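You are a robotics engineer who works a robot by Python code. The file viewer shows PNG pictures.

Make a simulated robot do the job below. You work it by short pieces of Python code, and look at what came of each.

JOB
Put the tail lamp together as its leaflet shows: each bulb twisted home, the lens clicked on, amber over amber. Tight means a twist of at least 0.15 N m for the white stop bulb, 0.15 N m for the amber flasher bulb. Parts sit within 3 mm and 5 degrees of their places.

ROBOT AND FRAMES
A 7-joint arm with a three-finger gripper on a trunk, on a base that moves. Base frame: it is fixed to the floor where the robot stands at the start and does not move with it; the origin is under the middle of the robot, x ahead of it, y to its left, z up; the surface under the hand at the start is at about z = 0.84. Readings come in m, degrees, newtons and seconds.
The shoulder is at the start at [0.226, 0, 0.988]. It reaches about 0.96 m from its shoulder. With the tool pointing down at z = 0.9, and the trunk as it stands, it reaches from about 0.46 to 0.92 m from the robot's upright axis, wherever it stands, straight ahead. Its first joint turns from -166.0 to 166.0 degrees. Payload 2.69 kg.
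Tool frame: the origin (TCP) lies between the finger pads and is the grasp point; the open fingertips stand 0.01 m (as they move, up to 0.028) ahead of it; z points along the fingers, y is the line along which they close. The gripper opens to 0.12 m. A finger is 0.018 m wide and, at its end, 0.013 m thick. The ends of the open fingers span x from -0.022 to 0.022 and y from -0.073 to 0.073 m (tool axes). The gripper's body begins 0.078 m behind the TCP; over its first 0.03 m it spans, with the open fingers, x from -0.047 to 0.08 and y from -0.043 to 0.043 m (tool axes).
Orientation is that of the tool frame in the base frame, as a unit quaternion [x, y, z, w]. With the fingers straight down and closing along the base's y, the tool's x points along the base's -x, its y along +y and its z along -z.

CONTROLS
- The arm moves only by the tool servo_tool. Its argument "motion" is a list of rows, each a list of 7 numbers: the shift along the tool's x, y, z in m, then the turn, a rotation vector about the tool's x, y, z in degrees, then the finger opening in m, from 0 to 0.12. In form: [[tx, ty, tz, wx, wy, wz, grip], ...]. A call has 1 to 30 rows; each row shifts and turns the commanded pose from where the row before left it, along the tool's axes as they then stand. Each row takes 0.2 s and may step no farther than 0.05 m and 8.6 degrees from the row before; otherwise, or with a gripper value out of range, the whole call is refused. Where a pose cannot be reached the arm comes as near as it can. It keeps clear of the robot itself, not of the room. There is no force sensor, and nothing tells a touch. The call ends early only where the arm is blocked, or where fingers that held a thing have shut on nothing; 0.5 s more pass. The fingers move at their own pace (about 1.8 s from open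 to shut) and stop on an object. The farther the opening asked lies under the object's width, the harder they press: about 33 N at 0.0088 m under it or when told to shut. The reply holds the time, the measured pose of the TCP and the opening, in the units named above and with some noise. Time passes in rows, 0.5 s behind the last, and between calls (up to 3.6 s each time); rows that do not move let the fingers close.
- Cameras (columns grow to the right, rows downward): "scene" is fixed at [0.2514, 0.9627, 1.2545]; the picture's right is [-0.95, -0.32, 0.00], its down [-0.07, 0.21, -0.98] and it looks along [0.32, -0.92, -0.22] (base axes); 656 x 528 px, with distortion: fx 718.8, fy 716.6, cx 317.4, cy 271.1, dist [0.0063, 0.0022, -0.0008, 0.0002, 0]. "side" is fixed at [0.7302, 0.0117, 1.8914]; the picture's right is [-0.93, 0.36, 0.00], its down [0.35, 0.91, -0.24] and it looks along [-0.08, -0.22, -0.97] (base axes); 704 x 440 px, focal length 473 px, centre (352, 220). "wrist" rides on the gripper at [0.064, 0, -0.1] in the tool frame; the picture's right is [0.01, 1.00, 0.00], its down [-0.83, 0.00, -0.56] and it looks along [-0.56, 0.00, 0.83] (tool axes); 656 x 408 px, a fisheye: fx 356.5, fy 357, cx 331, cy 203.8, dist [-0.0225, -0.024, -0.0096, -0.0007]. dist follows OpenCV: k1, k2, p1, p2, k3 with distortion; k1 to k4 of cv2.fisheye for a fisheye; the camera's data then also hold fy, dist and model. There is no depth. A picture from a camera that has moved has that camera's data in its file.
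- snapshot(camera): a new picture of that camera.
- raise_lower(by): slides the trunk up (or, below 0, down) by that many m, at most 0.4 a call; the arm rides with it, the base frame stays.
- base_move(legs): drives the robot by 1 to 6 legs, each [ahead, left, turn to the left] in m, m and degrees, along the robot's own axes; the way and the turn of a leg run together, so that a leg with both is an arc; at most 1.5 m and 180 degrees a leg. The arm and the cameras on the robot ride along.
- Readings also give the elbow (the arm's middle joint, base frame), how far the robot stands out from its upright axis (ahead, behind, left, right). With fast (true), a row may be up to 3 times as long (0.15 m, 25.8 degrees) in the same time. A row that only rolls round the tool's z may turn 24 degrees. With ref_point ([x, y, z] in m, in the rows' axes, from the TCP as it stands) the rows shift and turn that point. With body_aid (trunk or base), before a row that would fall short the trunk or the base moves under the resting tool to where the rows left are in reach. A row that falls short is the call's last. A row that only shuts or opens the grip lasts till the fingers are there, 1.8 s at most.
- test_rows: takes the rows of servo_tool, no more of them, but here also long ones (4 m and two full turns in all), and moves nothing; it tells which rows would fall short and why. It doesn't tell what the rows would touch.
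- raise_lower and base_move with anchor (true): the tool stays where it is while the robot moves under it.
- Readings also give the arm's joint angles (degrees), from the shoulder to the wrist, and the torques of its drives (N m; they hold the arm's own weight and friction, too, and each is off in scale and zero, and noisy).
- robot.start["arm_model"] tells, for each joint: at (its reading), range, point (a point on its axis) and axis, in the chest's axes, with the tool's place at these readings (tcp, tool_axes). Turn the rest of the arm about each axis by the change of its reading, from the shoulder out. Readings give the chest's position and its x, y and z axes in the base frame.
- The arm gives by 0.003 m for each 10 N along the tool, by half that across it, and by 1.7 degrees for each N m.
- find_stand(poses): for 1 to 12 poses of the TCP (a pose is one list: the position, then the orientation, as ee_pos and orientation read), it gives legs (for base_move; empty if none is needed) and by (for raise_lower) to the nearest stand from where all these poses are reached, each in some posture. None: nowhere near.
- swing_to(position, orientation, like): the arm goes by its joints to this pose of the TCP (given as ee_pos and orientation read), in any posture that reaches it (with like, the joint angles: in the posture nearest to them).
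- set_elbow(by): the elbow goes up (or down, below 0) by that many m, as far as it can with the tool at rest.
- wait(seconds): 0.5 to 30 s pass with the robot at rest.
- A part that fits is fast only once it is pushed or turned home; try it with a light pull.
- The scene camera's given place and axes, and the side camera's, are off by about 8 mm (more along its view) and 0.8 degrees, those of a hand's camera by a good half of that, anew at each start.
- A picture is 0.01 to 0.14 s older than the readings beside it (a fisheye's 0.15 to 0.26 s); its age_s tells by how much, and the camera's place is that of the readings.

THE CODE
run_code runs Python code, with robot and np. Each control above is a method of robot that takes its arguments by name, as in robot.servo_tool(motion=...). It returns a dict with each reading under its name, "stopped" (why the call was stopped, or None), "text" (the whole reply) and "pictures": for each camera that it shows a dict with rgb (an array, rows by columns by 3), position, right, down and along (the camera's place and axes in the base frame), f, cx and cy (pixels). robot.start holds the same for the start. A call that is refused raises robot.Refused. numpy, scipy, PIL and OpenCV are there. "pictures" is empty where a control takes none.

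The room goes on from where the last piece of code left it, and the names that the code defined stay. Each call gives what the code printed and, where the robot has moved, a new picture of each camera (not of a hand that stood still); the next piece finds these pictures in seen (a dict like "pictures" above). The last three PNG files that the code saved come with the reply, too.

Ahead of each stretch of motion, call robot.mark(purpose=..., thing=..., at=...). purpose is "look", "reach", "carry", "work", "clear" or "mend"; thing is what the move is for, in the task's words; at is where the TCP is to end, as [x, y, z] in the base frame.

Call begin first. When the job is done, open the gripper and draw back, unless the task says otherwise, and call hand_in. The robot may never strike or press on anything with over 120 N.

Request:
begin()

```text
The code runs in /workdir/runs/start0.
time: 0.0
ee_pos: [0.5739, -0.0233, 1.1168]
orientation: [0.0, 1.0, 0.001, 0.001]
width: 0.1199
joint angles: [-58.7, 118.5, 51.7, 102.8, 49.7, 115.2, 116.4]
joint torques: [1.05, 13.22, -7.26, -3.23, 0.07, -0.21, 0.0]
elbow: [0.4081, 0.2473, 1.1796]
trunk travel left (down, up): [-0.565, 0.048]
robot x, y, heading: [0.0007, -0.0014, 0.1]
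stands out: [0.622, 0.306, 0.313, 0.306]
chest position: [0.1271, -0.0008, 0.9872]
chest axes: [[1.0, 0.0, 0.0], [0.0, 1.0, 0.0], [0.0, 0.0, 1.0]]
at 0 s; pictures: scene, wrist, side
```

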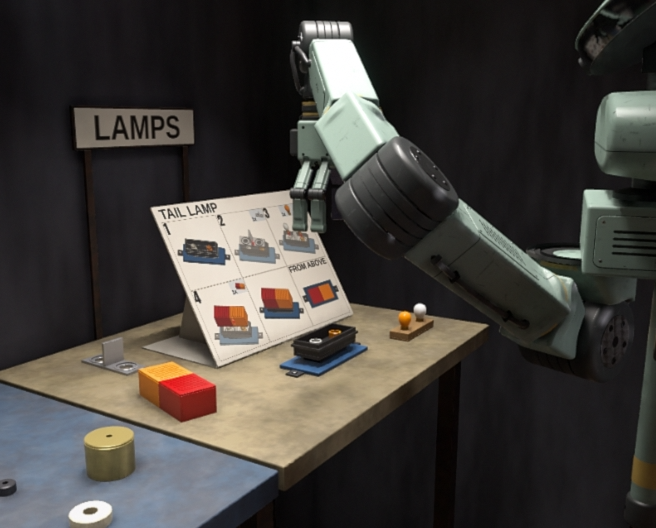

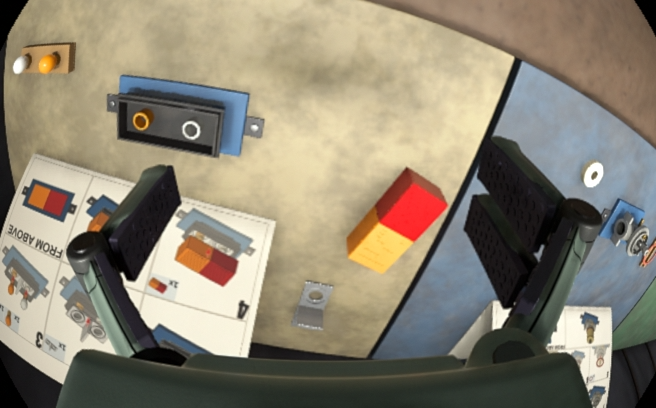

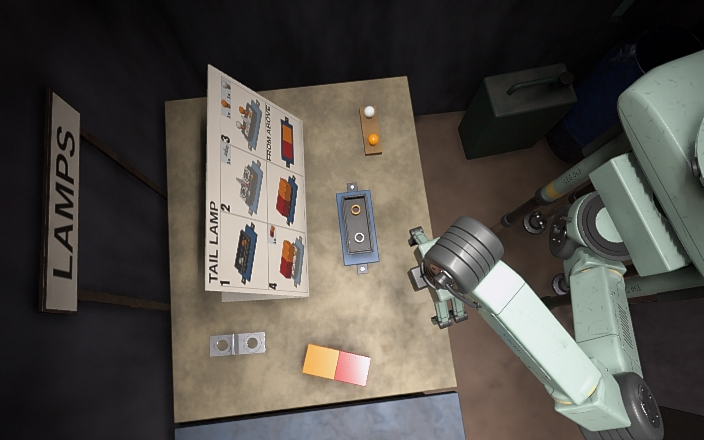

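```python
from PIL import Image
import cv2, os
print(robot.start.keys())
for k,v in robot.start.items():
    if k not in('pictures','text'): print(k,v)
P=robot.start['pictures']
for c,p in P.items():
    print(c,{k:(v if k!='rgb' else v.shape) for k,v in p.items()})
def crop(p,box,s,name,rot=0):
    im=Image.fromarray(p['rgb'] if isinstance(p,dict) else p).crop(box)
    im=im.resize((int(im.width*s),int(im.height*s)),Image.LANCZOS)
    if rot: im=im.rotate(rot,expand=True)
    im.save(name)
crop(P['scene'],(140,180,380,380),5,'a.png')
crop(P['side'],(195,55,320,310),5,'b.png',-90)
crop(P['wrist'],(0,140,290,400),4,'c.png',180)
```

```text
dict_keys(['stopped', 'text', 'time', 'ee_pos', 'orientation', 'width', 'joint angles', 'joint torques', 'elbow', 'trunk travel left (down, up)', 'robot x, y, heading', 'stands out', 'chest position', 'chest axes', 'pictures', 'arm_model'])
stopped None
time 0.0
ee_pos [0.5739, -0.0233, 1.1168]
orientation [0.0, 1.0, 0.001, 0.001]
width 0.1199
joint angles [-58.7, 118.5, 51.7, 102.8, 49.7, 115.2, 116.4]
joint torques [1.05, 13.22, -7.26, -3.23, 0.07, -0.21, 0.0]
elbow [0.4081, 0.2473, 1.1796]
trunk travel left (down, up) [-0.565, 0.048]
robot x, y, heading [0.0007, -0.0014, 0.1]
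stands out [0.622, 0.306, 0.313, 0.306]
chest position [0.1271, -0.0008, 0.9872]
chest axes [[1.0, 0.0, 0.0], [0.0, 1.0, 0.0], [0.0, 0.0, 1.0]]
arm_model {'at': [-58.67, 118.45, 51.74, 102.8, 49.72, 115.16, 116.44], 'range': [[-164.0, 164.0], [-66.0, 124.0], [-147.0, 147.0], [2.0, 147.0], [-164.0, 164.0], [-115.0, 115.0], [-172.0, 172.0]], 'point': [[0.1, 0.0, 0.1], [0.1, 0.0, 0.0], [0.1494, 0.0811, 0.0515], [0.2828, 0.2471, 0.1907], [0.349, 0.1744, 0.2604], [0.4477, -0.0239, 0.3645], [0.4477, -0.0239, 0.2945]], 'axis': [[0.0, 0.0, -1.0], [0.8542, -0.5199, 0.0], [0.4571, 0.7511, 0.4764], [0.7235, -0.0024, -0.6904], [0.4032, -0.8103, 0.4254], [0.8953, 0.4455, 0.0001], [0.0002, -0.0001, -1.0]], 'slides': [False, False, False, False, False, False, False], 'tcp': [0.4478, -0.024, 0.1291], 'tool_axes': [[-1.0, -0.0004, -0.0002], [-0.0004, 1.0, -0.0001], [0.0002, -0.0001, -1.0]]}
scene {'position': array([0.2514, 0.9627, 1.2545]), 'right': array([-0.946 , -0.3242,  0.    ]), 'down': array([-0.0717,  0.2091, -0.9753]), 'along': array([ 0.3162, -0.9226, -0.2211]), 'f': 718.8, 'cx': 317.4, 'cy': 271.1, 'fy': 716.6, 'dist': array([ 0.0063,  0.0022, -0.0008,  0.0002,  0.    ]), 'model': 'radial', 'age_s': 0.112, 'rgb': (528, 656, 3)}
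wrist {'position': array([ 0.51  , -0.0239,  1.2155]), 'right': array([-0.0056,  1.    , -0.0017]), 'down': array([0.8319, 0.0056, 0.5549]), 'along': array([ 0.5549,  0.0016, -0.8319]), 'f': 356.5, 'cx': 331.0, 'cy': 203.8, 'fy': 357.0, 'dist': array([-0.0225, -0.024 , -0.0096, -0.0007]), 'model': 'fisheye', 'age_s': 0.251, 'rgb': (408, 656, 3)}
side {'position': array([0.7302, 0.0117, 1.8914]), 'right': array([-0.9346,  0.3556,  0.    ]), 'down': array([ 0.3455,  0.908 , -0.237 ]), 'along': array([-0.0843, -0.2215, -0.9715]), 'f': 473.0, 'cx': 352.0, 'cy': 220.0, 'age_s': 0.104, 'rgb': (440, 704, 3)}
at 0 s; pictures: a.png, b.png, c.png
```

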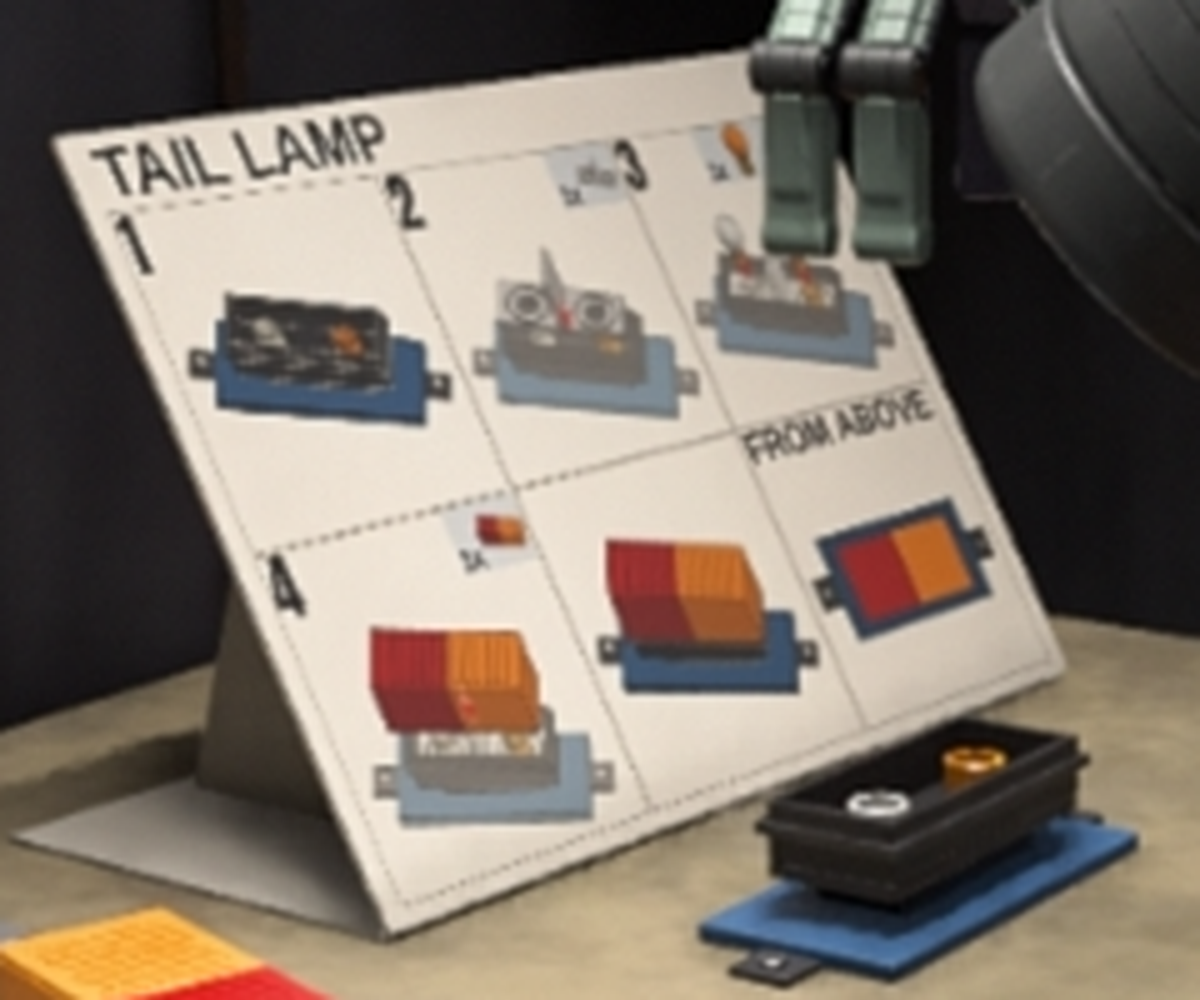

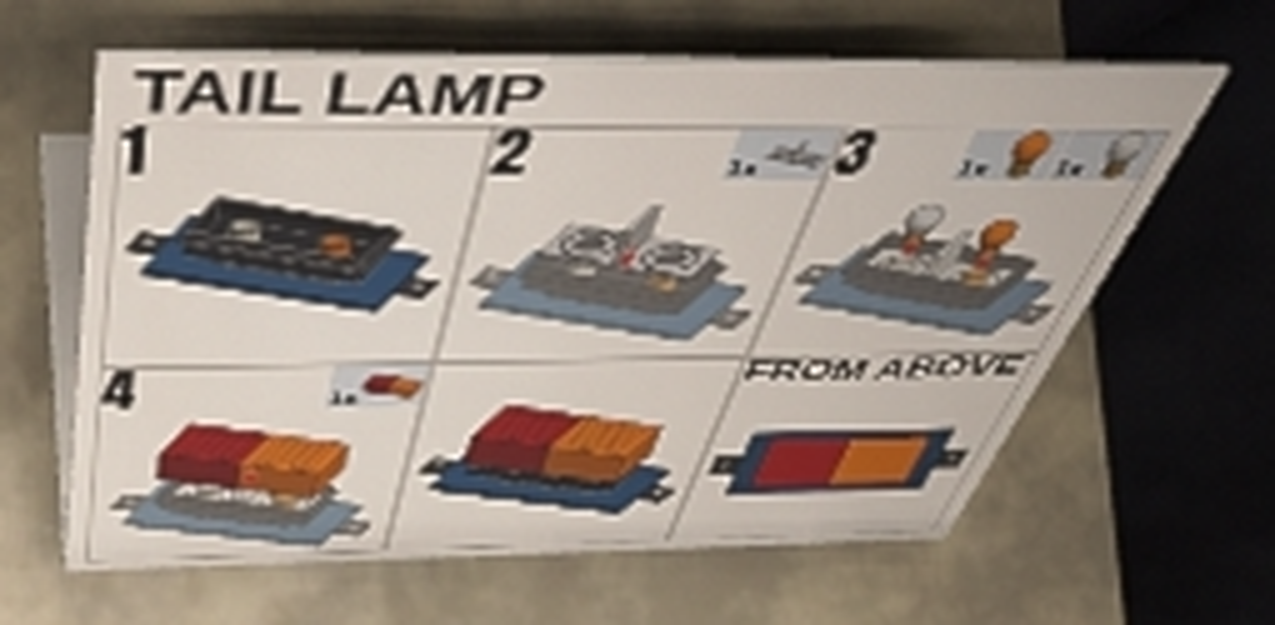

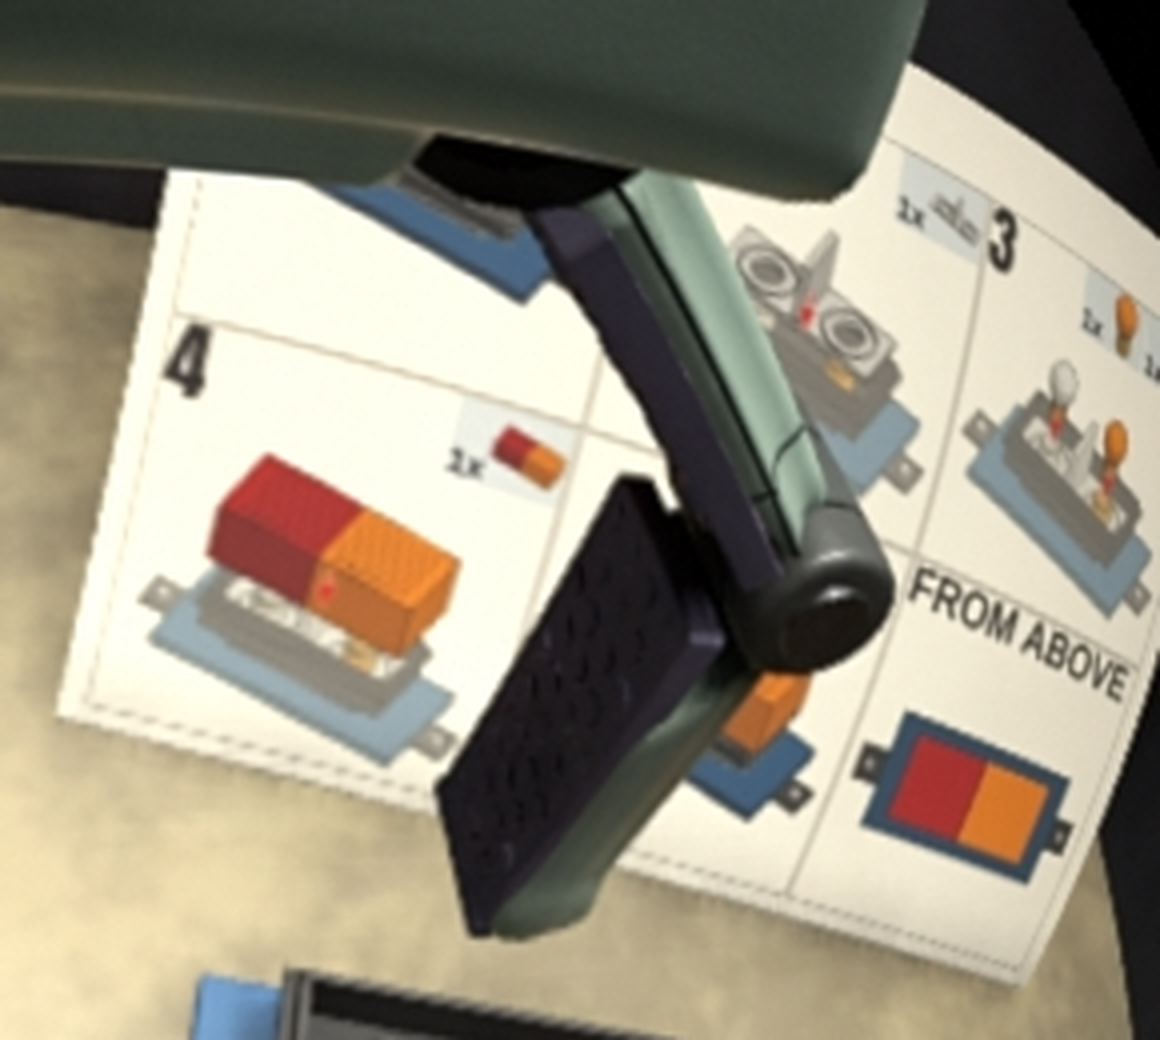

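```python
def snap(cam,n=1):
    ims=[]
    for i in range(n):
        r=robot.snapshot(camera=cam)
        p=r['pictures'][cam]; ims.append(p['rgb'].astype(np.float32))
    p=dict(p); p['rgb']=np.clip(np.mean(ims,0),0,255).astype(np.uint8)
    p['read']={k:v for k,v in r.items() if k not in('pictures','text')}
    return p
S0={c:snap(c,6) for c in('scene','side','wrist')}
print(S0['wrist']['read'])
crop(S0['scene'],(265,285,445,385),7,'a.png')
crop(S0['scene'],(70,320,230,430),7,'b.png')
crop(S0['wrist'],(0,30,280,170),5,'c.png')
```

```text
{'stopped': None, 'taken': ''}
at 0 s; pictures: a.png, b.png, c.png
```

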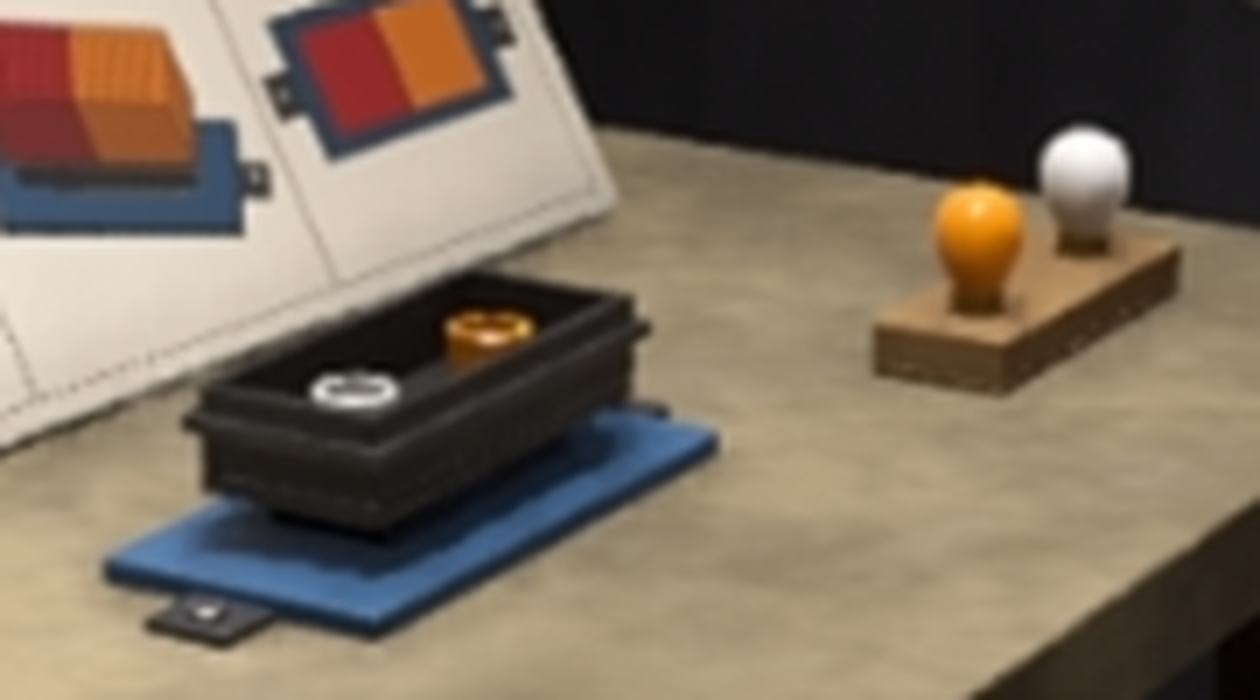

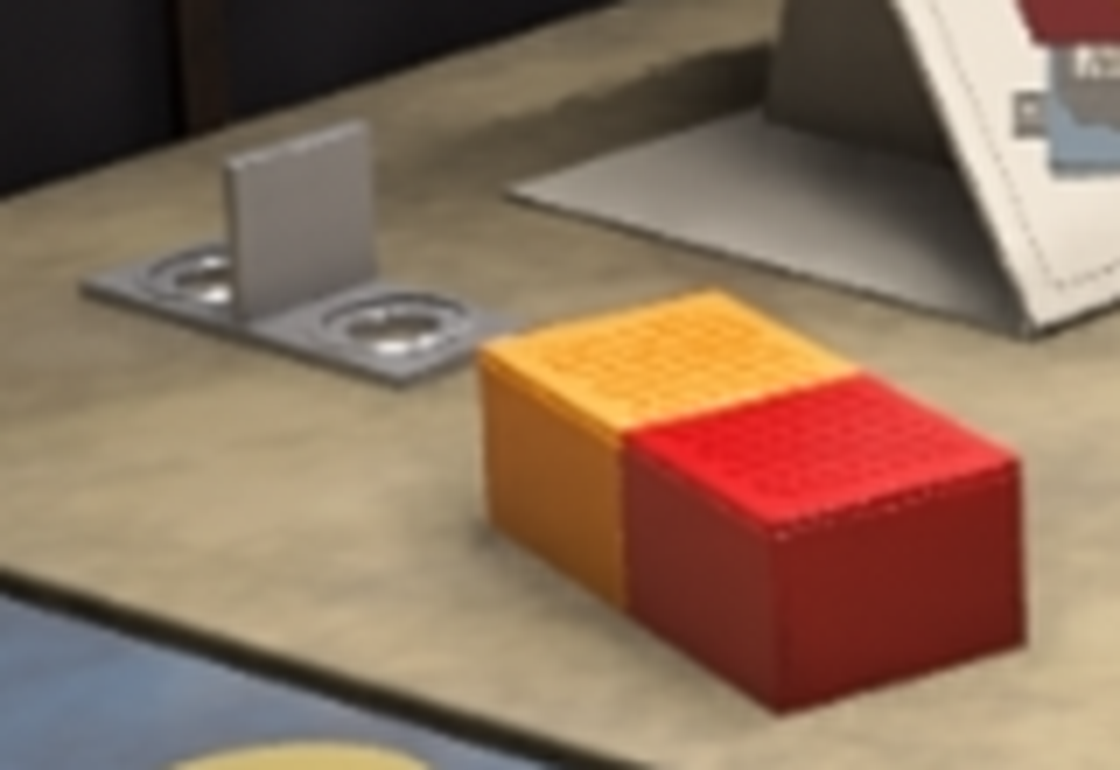

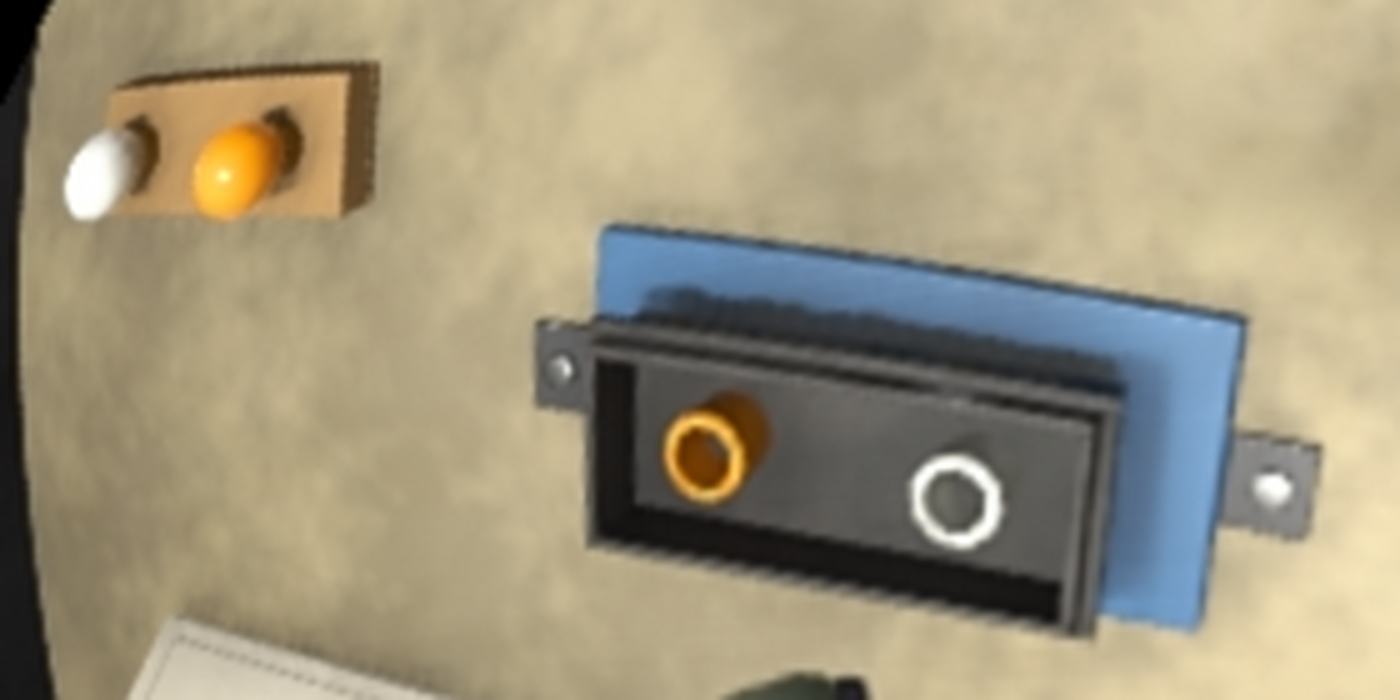

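```python
crop(S0['side'],(320,95,400,285),6,'a.png')
crop(S0['side'],(200,320,380,395),7,'b.png')
crop(S0['wrist'],(280,155,460,340),6,'c.png')
```

```text
at 0 s; pictures: a.png, b.png, c.png
```

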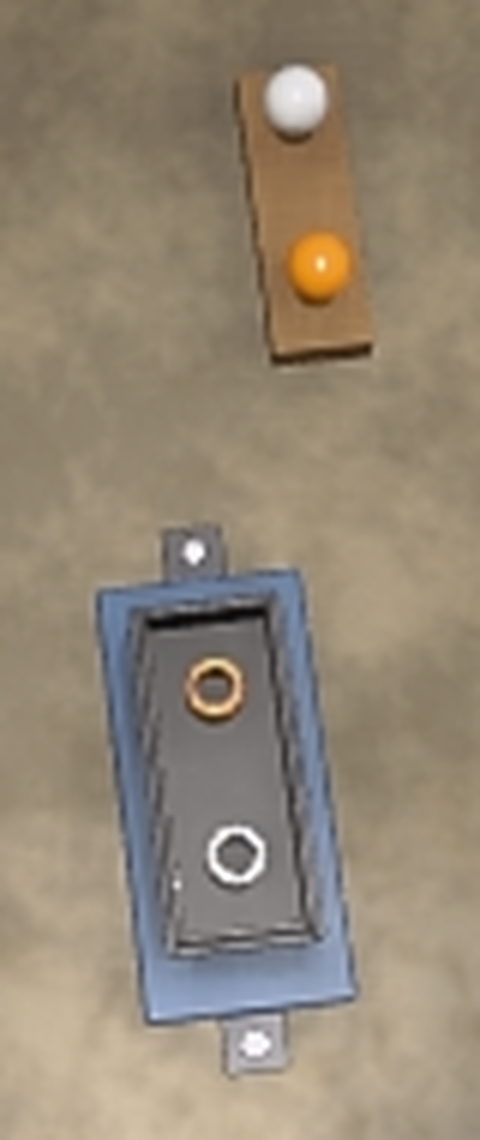

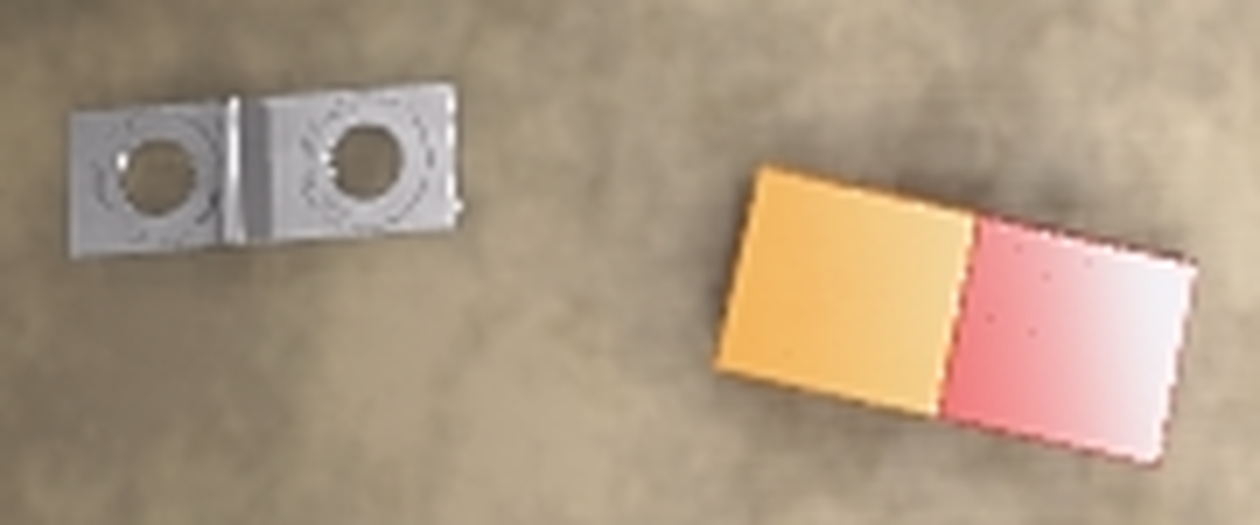

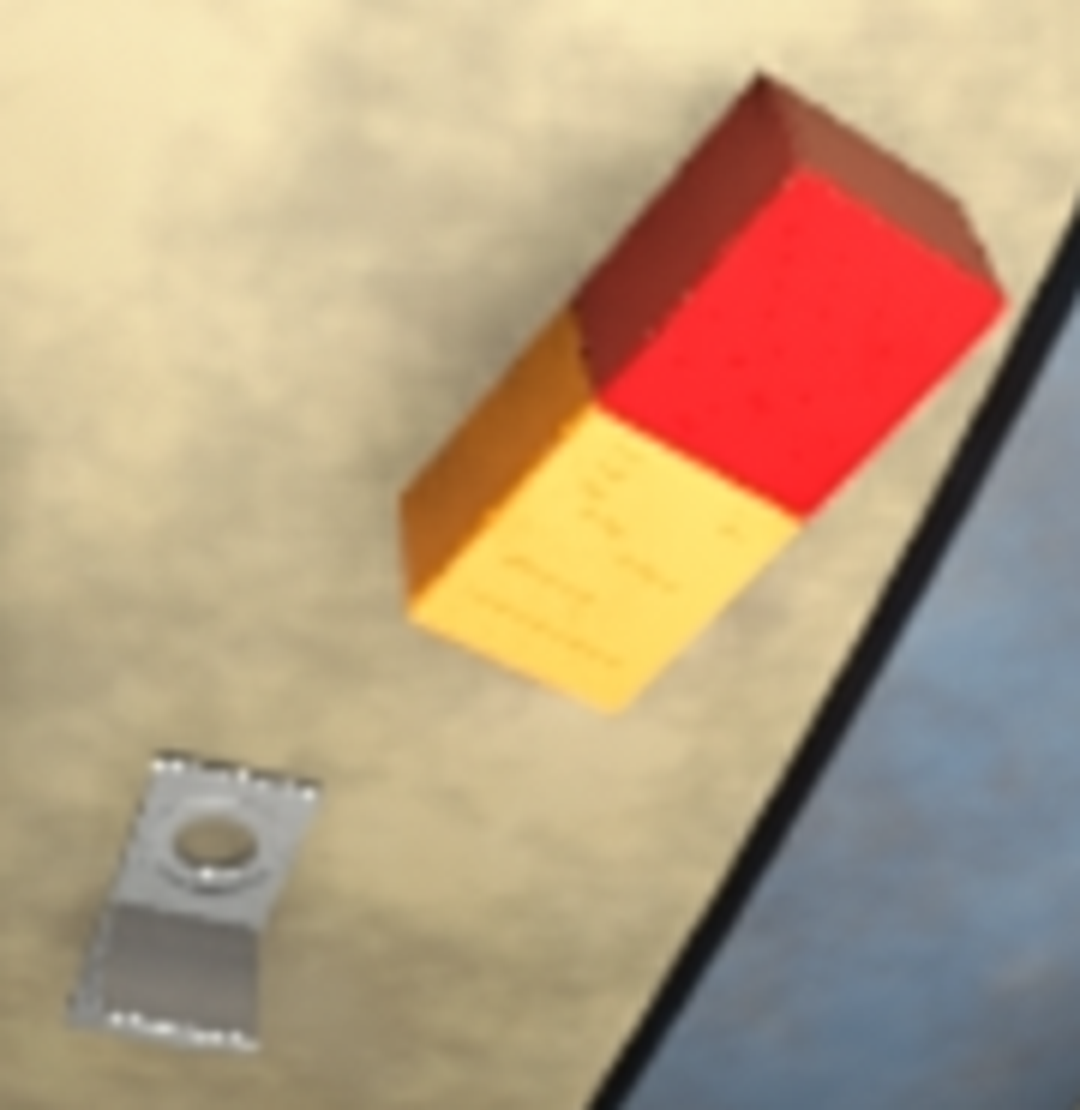

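```python
from scipy.spatial.transform import Rotation as Rot
from scipy.optimize import least_squares
np.set_printoptions(precision=4,suppress=True,linewidth=150)
def camR(p): 
    M=np.stack([p['right'],p['down'],p['along']],1); U,_,Vt=np.linalg.svd(M); return U@Vt
def projc(p,Xc):
    Xc=np.atleast_2d(Xc); x=Xc[:,0]/Xc[:,2]; y=Xc[:,1]/Xc[:,2]
    m=p.get('model'); fy=p.get('fy',p['f'])
    if m=='fisheye':
        rr=np.hypot(Xc[:,0],Xc[:,1])+1e-12; th=np.arctan2(rr,Xc[:,2]); k=p['dist']
        td=th*(1+k[0]*th**2+k[1]*th**4+k[2]*th**6+k[3]*th**8); x=Xc[:,0]*td/rr; y=Xc[:,1]*td/rr
    elif m=='radial':
        k1,k2,p1,p2,k3=p['dist']; r2=x*x+y*y; d=1+k1*r2+k2*r2**2+k3*r2**3
        x,y=x*d+2*p1*x*y+p2*(r2+2*x*x), y*d+p1*(r2+2*y*y)+2*p2*x*y
    return np.stack([p['f']*x+p['cx'],fy*y+p['cy']],1)
CAL={'scene':np.zeros(6),'side':np.zeros(6),'wrist':np.zeros(6)}
def kind(p): return {'fisheye':'wrist','radial':'scene'}.get(p.get('model'),'side')
def campose(p,d=None):
    d=CAL[kind(p)] if d is None else d
    R=camR(p); return p['position']+R@d[:3], R@Rot.from_rotvec(d[3:]).as_matrix()
def proj(p,X,d=None):
    t,R=campose(p,d); return projc(p,(np.atleast_2d(X)-t)@R)
def ray(p,uv,d=None):
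    t,R=campose(p,d); fy=p.get('fy',p['f'])
    x=(uv[0]-p['cx'])/p['f']; y=(uv[1]-p['cy'])/fy
    if p.get('model')=='fisheye':
        td=np.hypot(x,y); th=td; k=p['dist']
        for i in range(30): th=td/(1+k[0]*th**2+k[1]*th**4+k[2]*th**6+k[3]*th**8)
        v=np.array([np.sin(th)*x/td,np.sin(th)*y/td,np.cos(th)])
    else:
        v=np.array([x,y,1.])
        for i in range(8):
            e=projc(p,v)[0]-uv; v[0]-=e[0]/p['f']; v[1]-=e[1]/fy
        v/=np.linalg.norm(v)
    return t,R@v
def onz(p,uv,z):
    t,v=ray(p,np.array(uv,float)); return t+v*(z-t[2])/v[2]
def C(b,s): return lambda X,Y: np.array([b[0]+X/s-.5,b[1]+Y/s-.5])
sa=C((265,285),7); sb=C((70,320),7); wa=C((0,30),5); da=C((320,95),6); db=C((200,320),7); wb=C((280,155),6)
sc,sd,w0=S0['scene'],S0['side'],S0['wrist']
OBS={
'sockW':[(sc,sa(355,390)),(w0,wa(956,501)),(sd,da(236,855))],
'sockA':[(sc,sa(490,327)),(w0,wa(705,456)),(sd,da(214,688))],
'bulbA':[(sc,sa(979,228)),(w0,wa(232,174)),(sd,da(320,265))],
'bulbW':[(sc,sa(1084,172)),(w0,wa(99,176)),(sd,da(296,100))],
'plFP':[(sc,sa(104,567)),(w0,wa(1199,631)),(sd,da(146,1022))],
'plNP':[(sc,sa(375,622)),(w0,wa(1245,320)),(sd,da(356,995))],
'plNM':[(sc,sa(718,432)),(w0,wa(604,229)),(sd,da(299,568))],
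'scrP':[(sc,sa(207,610)),(w0,wa(1272,488)),(sd,da(255,1044))],
'scrM':[(w0,wa(560,369)),(sd,da(194,551))],
'blkFP':[(sc,sa(874,324)),(w0,wa(341,217)),(sd,da(272,350))],
'blkNP':[(sc,sa(1003,346)),(w0,wa(349,73)),(sd,da(371,340))],
'blkNM':[(sc,sa(1181,246)),(w0,wa(110,93)),(sd,da(335,66))],
'lensAP':[(sc,sb(478,347)),(w0,wb(617,714)),(sd,db(715,369))],
'lensAM':[(sc,sb(716,289)),(w0,wb(408,617)),(sd,db(760,165))],
'lensRM':[(sc,sb(1021,458)),(w0,wb(803,167)),(sd,db(1198,262))],
'lensRP':[(sc,sb(775,527)),(w0,wb(1007,298)),(sd,db(1160,466))],
'lensRMb':[(sc,sb(1027,645)),(w0,wb(760,70))],
'lensRPb':[(sc,sb(779,716)),(w0,wb(960,203))],
'refNP':[(sc,sb(400,376)),(w0,wb(322,787)),(sd,db(460,228))],
'refNM':[(w0,wb(155,757)),(sd,db(455,83))],
'refFP':[(sc,sb(82,285)),(sd,db(71,258))],
'refHoleN':[(sc,sb(395,325)),(w0,wb(215,845)),(sd,db(367,160))],
'finP':[(sc,sb(232,161)),(w0,wb(257,1047)),(sd,db(233,243))],
'finM':[(sc,sb(362,123)),(w0,wb(108,1020)),(sd,db(233,98))],
}
def tri(obs):
    A=np.zeros((3,3));b=np.zeros(3)
    for o in obs:
        t,v=ray(o[0],o[1]); M=np.eye(3)-np.outer(v,v); A+=M; b+=M@t
    return np.linalg.solve(A,b)
def BA(OBS,verbose=True,extra=None):
    names=list(OBS); X0=np.array([tri(OBS[n]) for n in names]); cams=['scene','side','wrist']
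    sig={'scene':np.r_[.006,.006,.01,[np.radians(.6)]*3],'side':np.r_[.006,.006,.01,[np.radians(.6)]*3],'wrist':np.r_[.003,.003,.005,[np.radians(.35)]*3]}
    def f(x):
        D={c:x[6*i:6*i+6] for i,c in enumerate(cams)}; X=x[18:].reshape(-1,3); r=[]
        for n,Xi in zip(names,X):
            for o in OBS[n]: r+=list((proj(o[0],Xi,D[kind(o[0])])[0]-o[1])/(o[2] if len(o)>2 else .5))
        for c in cams: r+=list(D[c]/sig[c])
        if extra: r+=list(extra(D,dict(zip(names,X))))
        return np.array(r)
    s=least_squares(f,np.r_[np.concatenate([CAL[c] for c in cams]),X0.ravel()],loss='soft_l1',f_scale=2.,x_scale='jac')
    for i,c in enumerate(cams): CAL[c]=s.x[6*i:6*i+6]
    cov=np.linalg.inv(s.jac.T@s.jac); sdv=np.sqrt(np.diag(cov))
    X=dict(zip(names,s.x[18:].reshape(-1,3)))
    if verbose:
        for i,c in enumerate(cams): print(c,CAL[c][:3]*1000,np.degrees(CAL[c][3:]),'sd',sdv[6*i:6*i+3]*1000,np.degrees(sdv[6*i+3:6*i+6]))
        for j,n in enumerate(names): print(n,X[n],(sdv[18+3*j:21+3*j]*1000).round(1),[np.linalg.norm(proj(o[0],X[n])[0]-o[1]).round(1) for o in OBS[n]])
    return X
X=BA(OBS)
```

```text
scene [-1.0844  2.1584  4.8627] [ 0.6361  0.1556 -0.1046] sd [4.4246 5.0765 8.6774] [0.2843 0.243  0.3409]
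side [ 0.8953  1.9388 -6.2229] [-0.1693 -0.0455 -0.2209] sd [5.1008 4.9886 6.5115] [0.3086 0.3217 0.2612]
wrist [-0.4381 -0.1825 -1.0281] [0.0901 0.3608 0.2174] sd [2.8657 2.7416 4.284 ] [0.2845 0.3069 0.2407]
sockW [ 0.6427 -0.1748  0.87  ] [4.1 4.  5.7] [np.float64(0.1), np.float64(0.0), np.float64(0.1)]
sockA [ 0.6273 -0.2375  0.8698] [4.2 4.4 5.9] [np.float64(0.1), np.float64(0.1), np.float64(0.3)]
bulbA [ 0.5296 -0.3832  0.8674] [4.3 5.5 6.4] [np.float64(0.3), np.float64(0.4), np.float64(0.4)]
bulbW [ 0.5126 -0.4512  0.8674] [4.5 6.1 6.6] [np.float64(0.1), np.float64(0.1), np.float64(0.1)]
plFP [ 0.6943 -0.1332  0.8317] [4.4 4.  6. ] [np.float64(0.4), np.float64(0.4), np.float64(0.2)]
plNP [ 0.6163 -0.1142  0.8331] [4.1 3.8 5.8] [np.float64(0.2), np.float64(0.3), np.float64(0.4)]
plNM [ 0.5762 -0.279   0.8338] [4.2 4.7 6.3] [np.float64(0.2), np.float64(0.2), np.float64(0.4)]
scrP [ 0.658  -0.1112  0.832 ] [4.2 3.9 5.9] [np.float64(0.2), np.float64(0.2), np.float64(0.3)]
scrM [ 0.6115 -0.3016  0.8321] [4.4 5.1 6.8] [np.float64(0.1), np.float64(0.2)]
blkFP [ 0.5547 -0.3655  0.8412] [4.4 5.4 6.5] [np.float64(0.1), np.float64(0.1), np.float64(0.1)]
blkNP [ 0.5158 -0.3553  0.8414] [4.3 5.3 6.5] [np.float64(0.2), np.float64(0.2), np.float64(0.3)]
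blkNM [ 0.4873 -0.4717  0.8421] [4.6 6.3 6.9] [np.float64(0.3), np.float64(0.3), np.float64(0.3)]
lensAP [0.8552 0.0505 0.8688] [4.9 3.8 5.7] [np.float64(0.2), np.float64(0.1), np.float64(0.2)]
lensAM [0.8238 0.0009 0.8695] [4.7 3.8 5.7] [np.float64(0.2), np.float64(0.1), np.float64(0.4)]
lensRM [0.7104 0.0732 0.8692] [4.1 3.6 5.3] [np.float64(0.2), np.float64(0.2), np.float64(0.3)]
lensRP [0.7412 0.1216 0.8682] [4.2 3.8 5.3] [np.float64(0.2), np.float64(0.3), np.float64(0.6)]
lensRMb [0.711  0.0728 0.8276] [4.2 3.8 5.6] [np.float64(0.1), np.float64(0.1)]
lensRPb [0.7421 0.122  0.828 ] [4.3 3.9 5.6] [np.float64(0.3), np.float64(0.3)]
refNP [ 0.9205 -0.0159  0.8304] [5.5 4.1 6.2] [np.float64(0.4), np.float64(0.4), np.float64(0.3)]
refNM [ 0.9082 -0.0589  0.8308] [5.6 4.2 6.5] [np.float64(0.4), np.float64(0.7)]
refFP [ 1.036  -0.0494  0.8296] [6.4 4.5 6.7] [np.float64(0.1), np.float64(0.2)]
refHoleN [ 0.9412 -0.0448  0.8317] [5.7 4.2 6.3] [np.float64(0.1), np.float64(0.1), np.float64(0.1)]
finP [ 0.9773 -0.0336  0.8733] [5.8 4.1 6.1] [np.float64(0.0), np.float64(0.1), np.float64(0.1)]
finM [ 0.9661 -0.0729  0.8728] [5.8 4.2 6.1] [np.float64(0.4), np.float64(0.3), np.float64(0.7)]
at 0 s; pictures: none, as the robot has not moved
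```

```python
la=C((140,180),5)
L={'lfTopP':[(sc,la(50,137)),(sd,np.array([205,290.3]))],
'lfBotP':[(sc,la(385,938)),(sd,np.array([308.5,296.5])),(w0,np.array([275,220.5]))],
'lfBotM':[(sc,la(1068,672)),(sd,np.array([302,120.5])),(w0,np.array([34,153.5]))],
'footP':[(sc,la(15,835)),(sd,np.array([221.5,301.5]))]}
for n in L:
    x=tri(L[n]); print(n,x,[np.linalg.norm(proj(o[0],x)[0]-o[1]).round(1) for o in L[n]])
print('topM',onz(sd,(208,64),1.05))
for uv in [(407,76),(456,389),(165,101),(174,421)]: print('table',onz(sd,uv,.828))
def Rpsi(psi): return Rot.from_euler('z',psi,degrees=True)*Rot.from_quat([0,1,0,0])
def pose(p,psi): return list(map(float,p))+list(map(float,Rpsi(psi).as_quat()))
AM=robot.start['arm_model']
def FK(q,chest=np.array([.1265,0,.9876]),allp=False):
    T=np.eye(4); pts=[]
    for i in range(7):
        a=np.array(AM['axis'][i]); a=a/np.linalg.norm(a); p=np.array(AM['point'][i])
        pts.append(T[:3,:3]@p+T[:3,3]+chest)
        R=Rot.from_rotvec(a*np.radians(q[i]-AM['at'][i])).as_matrix(); M=np.eye(4); M[:3,:3]=R; M[:3,3]=p-R@p; T=T@M
    pos=T[:3,:3]@np.array(AM['tcp'])+T[:3,3]+chest; R=T[:3,:3]@np.array(AM['tool_axes']).T
    return (pos,R,pts) if allp else (pos,R)
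print(FK([0]*7,allp=True))
for psi in(73.8,-106.2):
    r=robot.find_stand(poses=[pose([.972,-.053,.87],psi),pose([.972,-.053,.97],psi),pose([.635,-.206,.89],-13.7),pose([.635,-.206,1.0],-13.7),pose([.5126,-.451,.87],-13.7),pose([.783,.062,.86],-32),pose([.635,-.206,.89],-103.7)])
    print(r['text'])
```

```text
lfTopP [ 0.9375 -0.1383  1.0955] [np.float64(0.4), np.float64(0.5)]
lfBotP [ 0.7935 -0.0955  0.8297] [np.float64(0.6), np.float64(0.4), np.float64(0.7)]
lfBotM [ 0.6676 -0.502   0.8301] [np.float64(0.3), np.float64(0.5), np.float64(0.9)]
footP [ 0.9776 -0.1532  0.8291] [np.float64(0.3), np.float64(0.2)]
topM [ 0.8153 -0.5776  1.05  ]
table [ 0.3799 -0.525   0.828 ]
table [0.5624 0.2009 0.828 ]
table [ 0.9663 -0.6721  0.828 ]
table [1.1446 0.0502 0.828 ]
(array([ 0.2266, -0.    ,  0.0322]), array([[-1.    , -0.0003,  0.0002],
       [-0.0003,  1.    ,  0.0001],
       [-0.0002,  0.0001, -1.    ]]), [array([0.2265, 0.    , 1.0876]), array([0.2265, 0.    , 0.9876]), array([ 0.2265, -0.    ,  0.8796]), array([ 0.2618, -0.    ,  0.6276]), array([0.2265, 0.    , 0.5124]), array([0.2265, 0.    , 0.2676]), array([0.2265, 0.    , 0.1976])])
legs: [[0.225, 0.0, 0.0]]
by: 0.0
legs: [[0.225, 0.0, 0.0]]
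by: 0.0
at 0 s; pictures: scene, wrist, side
```

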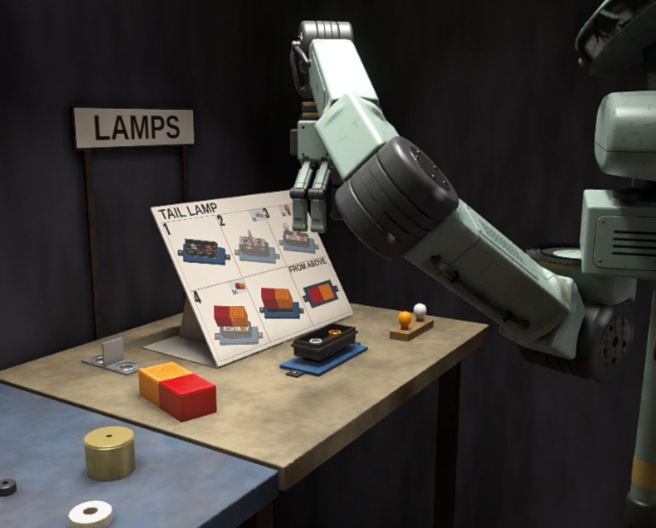

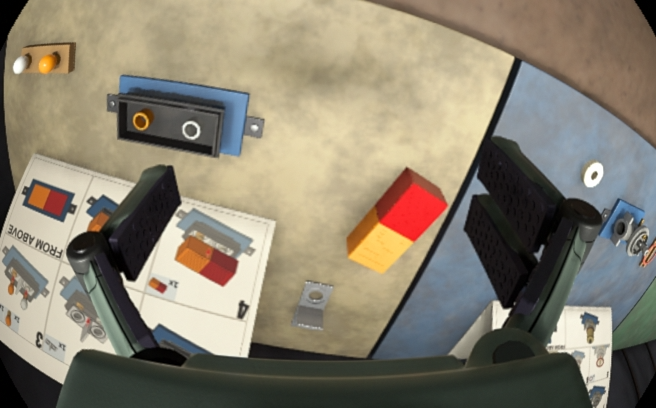

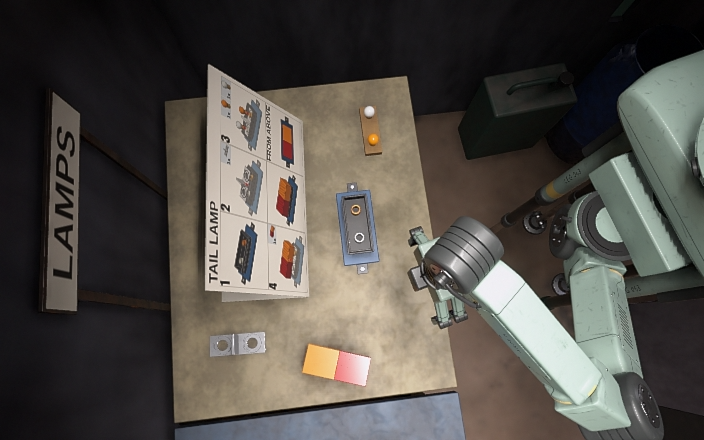

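```python
for i in range(4):
    r=robot.snapshot(camera='wrist'); p=r['pictures']['wrist']; print(p['position'],p['along'],p['right'],p['age_s'])
print(r['text'])
def rows_from(poses,p0,R0):
    rows=[]
    for p,R,g in poses:
        rows.append([float(v) for v in np.r_[R0.inv().apply(p-p0),(R0.inv()*R).as_rotvec(degrees=True),g]]); p0,R0=p,R
    return rows
p0=np.array([.574,-.0237,1.1165]); R0=Rpsi(0)
for a in(.10,.13,.16):
    sh=np.array([a,0,0])
    W=[([.86,.02,1.03],-60),([.965,-.045,.96],-106.2),([.972,-.053,.865],-106.2),([.96,-.04,.93],-106.2),([.75,-.03,.96],-60),([.635,-.206,.96],-13.7),([.635,-.206,.88],-13.7),([.635,-.206,.97],-13.7),([.5126,-.451,.95],-13.7),([.5126,-.451,.87],-13.7),([.635,-.206,.97],-13.7),([.635,-.206,.9],-103.7),([.783,.062,.86],-32),([.635,-.206,.95],-103.7)]
    r=robot.test_rows(motion=rows_from([(np.array(p)-sh,Rpsi(s),.05) for p,s in W],p0,R0)); print(a,r['text'])
```

```text
[ 0.51   -0.0239  1.2155] [ 0.5549  0.0016 -0.8319] [-0.0056  1.     -0.0017] 0.251
[ 0.51   -0.0239  1.2155] [ 0.5549  0.0016 -0.8319] [-0.0056  1.     -0.0017] 0.251
[ 0.51   -0.0239  1.2155] [ 0.5549  0.0016 -0.8319] [-0.0056  1.     -0.0017] 0.251
[ 0.51   -0.0239  1.2155] [ 0.5549  0.0016 -0.8319] [-0.0056  1.     -0.0017] 0.251
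taken
0.1 would fall short: row 1, 2, 3, 4, 5, 12, 13, 14 (row 1: joint 6, 7 at its end (1 is at the shoulder); short by 0.064 m and 18.0 degrees; another posture of the arm reaches the last pose; with body_aid the robot looks for a place from which the rows are in reach)
0.13 would fall short: row 1, 2, 3, 4, 5, 12, 14 (row 1: joint 6, 7 at its end (1 is at the shoulder); short by 0.05 m and 17.0 degrees; another posture of the arm reaches the last pose; with body_aid the robot looks for a place from which the rows are in reach)
0.16 would fall short: row 1, 2, 3, 4, 5 (row 1: joint 6, 7 at its end (1 is at the shoulder); short by 0.037 m and 14.0 degrees; another posture of the arm reaches the last pose; with body_aid the robot looks for a place from which the rows are in reach)
at 0 s; pictures: scene, wrist, side
```

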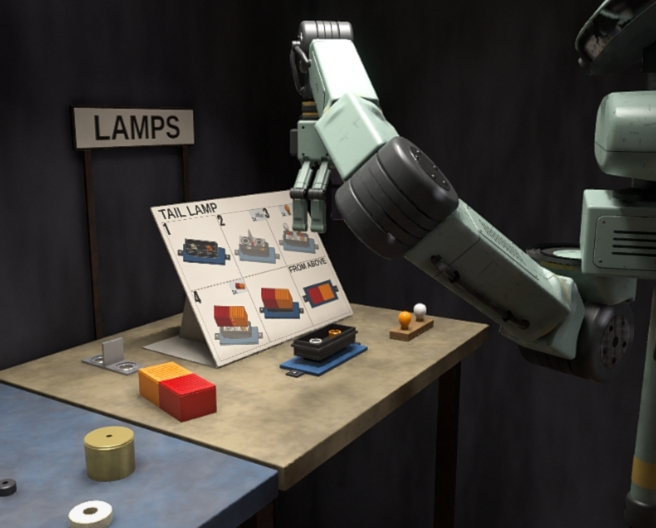

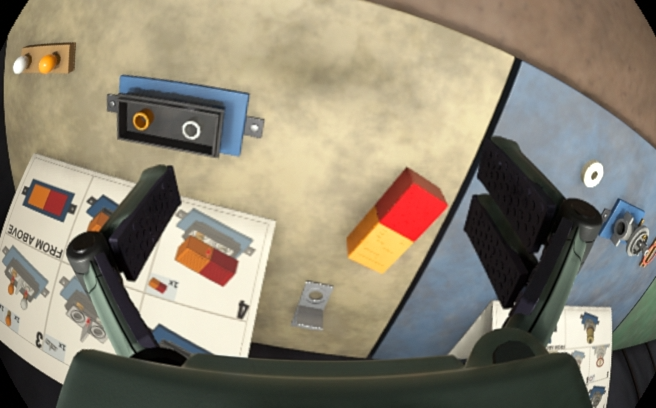

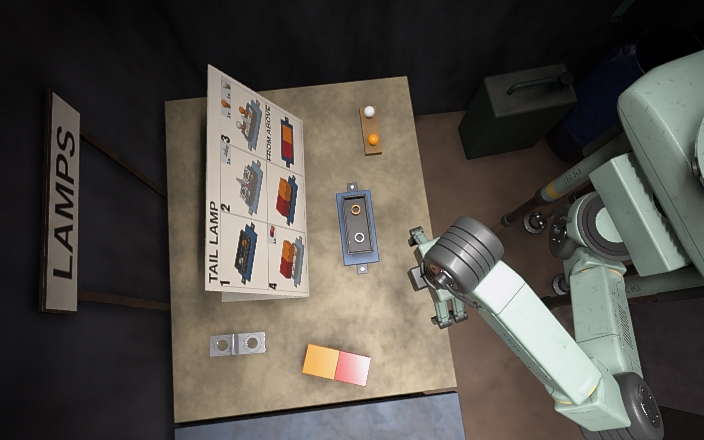

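```python
from PIL import ImageDraw
def overlay(p,box,s,name,pts=(),lines=(),gamma=1.0,col=(0,255,0)):
    a=p['rgb']
    if gamma!=1: a=(255*(a/255.)**gamma).astype(np.uint8)
    im=Image.fromarray(a).crop(box); im=im.resize((int(im.width*s),int(im.height*s)),Image.BICUBIC); d=ImageDraw.Draw(im)
    tr=lambda X:(proj(p,X)+.5-np.array(box[:2]))*s
    for Xp in pts:
        u,v=tr(Xp)[0]; d.line([u-5,v,u+5,v],fill=col); d.line([u,v-5,u,v+5],fill=col)
    for Ln in lines:
        Ln=np.array(Ln); Q=np.concatenate([np.linspace(Ln[i],Ln[i+1],8) for i in range(len(Ln)-1)])
        d.line([tuple(q) for q in tr(Q)],fill=col)
    im.save(name); return im
T=lambda v:p0+R0.apply(v)
rect=lambda x0,x1,y0,y1,z:np.array([[x0,y0,z],[x1,y0,z],[x1,y1,z],[x0,y1,z],[x0,y0,z]])
ls=[T(rect(-.047,.08,-.043,.043,-.078)),T(rect(-.022,.022,-.073,.073,.01))]
pp=[T([0,0,0]),T([.064,0,-.1]),T([0,0,-.2354]),T([0,0,-.1654])]
overlay(sc,(250,10,450,250),4,'a.png',pp,ls,.7)
overlay(sd,(390,200,540,340),7,'b.png',pp,ls,.7)
def IK(p,R,q0,chest):
    lo=np.array([r[0] for r in AM['range']]);hi=np.array([r[1] for r in AM['range']])
    def f(q):
        pp,RR=FK(q,chest); return np.r_[(pp-p)*1000,(Rot.from_matrix(RR)*R.inv()).as_rotvec(degrees=True)*3,(q-q0)*.01]
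    s=least_squares(f,np.clip(q0,lo+.01,hi-.01),bounds=(lo,hi)); return s.x,np.abs(s.fun[:6]).max()
W=[([.86,.02,1.0],40),([.972,-.02,.94],73.8),([.972,-.053,.875],73.8),([.98,-.02,.91],73.8),([.8,.03,.96],100),([.635,-.206,.96],166.3),([.635,-.206,.9],166.3),([.635,-.206,.97],166.3),([.5126,-.451,.95],166.3),([.5126,-.451,.88],166.3),([.643,-.175,.97],166.3),([.643,-.175,.91],166.3),([.643,-.175,.91],0),([.783,.062,.95],147.8),([.783,.062,.86],147.8),([.635,-.206,.97],76.3),([.635,-.206,.9],76.3)]
for a in(.10,.13,.16,.19):
    sh=np.array([a,0,0])
    r=robot.test_rows(motion=rows_from([(np.array(p)-sh,Rpsi(s),.05) for p,s in W],p0,R0)); print(a,r['text'])
for a in(.13,.16):
    q=np.array(AM['at']); ch=np.array([.1265+a,0,.9876])
    for p,s in W:
        q,e=IK(np.array(p),Rpsi(s),q,ch); print(a,p,s,q.round(0),round(e,1),FK(q,ch,True)[2][3])
```

```text
0.1 every row is in reach
0.13 every row is in reach
0.16 every row is in reach
0.19 every row is in reach
0.13 [0.86, 0.02, 1.0] 40 [-51. 113.  75.  89.  67. 104.  96.] 0.0 [0.5877 0.236  1.1348]
0.13 [0.972, -0.02, 0.94] 73.8 [-33. 109.  87.  65.  74. 100.  71.] 0.0 [0.6627 0.1535 1.1039]
0.13 [0.972, -0.053, 0.875] 73.8 [-31. 104.  90.  70.  77.  94.  67.] 0.0 [0.6743 0.1493 1.0745]
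0.13 [0.98, -0.02, 0.91] 73.8 [-32. 106.  89.  66.  76.  98.  72.] 0.0 [0.6678 0.1538 1.089 ]
0.13 [0.8, 0.03, 0.96] 100 [-63. 114.  76. 106.  63.  96.  32.] 0.0 [0.5368 0.2724 1.1429]
0.13 [0.635, -0.206, 0.96] 166.3 [-38. 124.  70. 123.  51.  86. -76.] 0.0 [0.6062 0.1544 1.1989]
0.13 [0.635, -0.206, 0.9] 166.3 [-36. 122.  78. 128.  58.  80. -79.] 0.0 [0.6206 0.1523 1.1823]
0.13 [0.635, -0.206, 0.97] 166.3 [-38. 124.  69. 122.  51.  87. -76.] 0.0 [0.606  0.1544 1.1991]
0.13 [0.5126, -0.451, 0.95] 166.3 [  15.  124.   88.  100.   56.   86. -101.] 0.0 [ 0.6351 -0.1108  1.19  ]
0.13 [0.5126, -0.451, 0.88] 166.3 [  16.  120.   94.  105.   62.   80. -104.] 0.0 [ 0.6487 -0.1195  1.1642]
0.13 [0.643, -0.175, 0.97] 166.3 [-37. 109.  62. 124.  58. 101. -81.] 0.0 [0.6437 0.1762 1.1192]
0.13 [0.643, -0.175, 0.91] 166.3 [-37. 105.  69. 129.  65.  96. -83.] 0.0 [0.6507 0.1826 1.0923]
0.13 [0.643, -0.175, 0.91] 0 [-29.  87.  60. 130.  73. 115.  76.] 0.0 [0.6876 0.1455 0.9836]
0.13 [0.783, 0.062, 0.95] 147.8 [-62.  96.  64. 109.  75. 112. -20.] 0.0 [0.5521 0.2996 1.0405]
0.13 [0.783, 0.062, 0.86] 147.8 [-64.  89.  72. 115.  83. 106. -20.] 0.0 [0.5422 0.3104 0.9902]
0.13 [0.635, -0.206, 0.97] 76.3 [-26. 101.  59. 122.  63. 109.   0.] 0.0 [0.6837 0.1275 1.0742]
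0.13 [0.635, -0.206, 0.9] 76.3 [-28.  96.  67. 128.  71. 104.  -0.] 0.0 [0.6875 0.1377 1.036 ]
0.16 [0.86, 0.02, 1.0] 40 [-56. 113.  73.  96.  64. 103.  93.] 0.0 [0.5981 0.2507 1.14  ]
0.16 [0.972, -0.02, 0.94] 73.8 [-38. 110.  87.  75.  71.  98.  67.] 0.0 [0.6756 0.1777 1.1129]
0.16 [0.972, -0.053, 0.875] 73.8 [-35. 106.  90.  79.  75.  93.  62.] 0.0 [0.6898 0.1718 1.0842]
0.16 [0.98, -0.02, 0.91] 73.8 [-37. 108.  88.  75.  73.  96.  67.] 0.0 [0.6812 0.1783 1.098 ]
0.16 [0.8, 0.03, 0.96] 100 [-67. 115.  74. 111.  61.  94.  31.] 0.0 [0.5441 0.2817 1.1509]
0.16 [0.635, -0.206, 0.96] 166.3 [-38. 124.  67. 127.  50.  86. -80.] 0.0 [0.6342 0.1556 1.2004]
0.16 [0.635, -0.206, 0.9] 166.3 [-37. 122.  75. 132.  57.  79. -83.] 0.0 [0.6483 0.1518 1.1857]
0.16 [0.635, -0.206, 0.97] 166.3 [-38. 124.  66. 126.  49.  87. -80.] 0.0 [0.6344 0.1556 1.2001]
0.16 [0.5126, -0.451, 0.95] 166.3 [  17.  124.   87.  102.   56.   86. -105.] 0.0 [ 0.6604 -0.121   1.1906]
0.16 [0.5126, -0.451, 0.88] 166.3 [  18.  120.   93.  107.   62.   79. -108.] 0.0 [ 0.6733 -0.1309  1.1649]
0.16 [0.643, -0.175, 0.97] 166.3 [-35. 107.  59. 128.  57. 103. -88.] 0.0 [0.6818 0.171  1.1077]
0.16 [0.643, -0.175, 0.91] 166.3 [-36. 102.  66. 134.  64.  98. -89.] 0.0 [0.6879 0.1777 1.0794]
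0.16 [0.643, -0.175, 0.91] 0 [-27.  86.  59. 134.  70. 115.  70.] 0.0 [0.7207 0.1384 0.9822]
0.16 [0.783, 0.062, 0.95] 147.8 [-65.  96.  63. 115.  72. 112. -22.] 0.0 [0.5634 0.3108 1.0418]
0.16 [0.783, 0.062, 0.86] 147.8 [-68.  89.  72. 121.  81. 106. -22.] 0.0 [0.5532 0.321  0.9912]
0.16 [0.635, -0.206, 0.97] 76.3 [-26. 103.  58. 126.  60. 107.  -4.] 0.0 [0.7113 0.1262 1.0846]
0.16 [0.635, -0.206, 0.9] 76.3 [-27.  97.  66. 132.  68. 102.  -5.] 0.0 [0.7166 0.1352 1.0477]
at 0 s; pictures: scene, wrist, side, a.png, b.png
```

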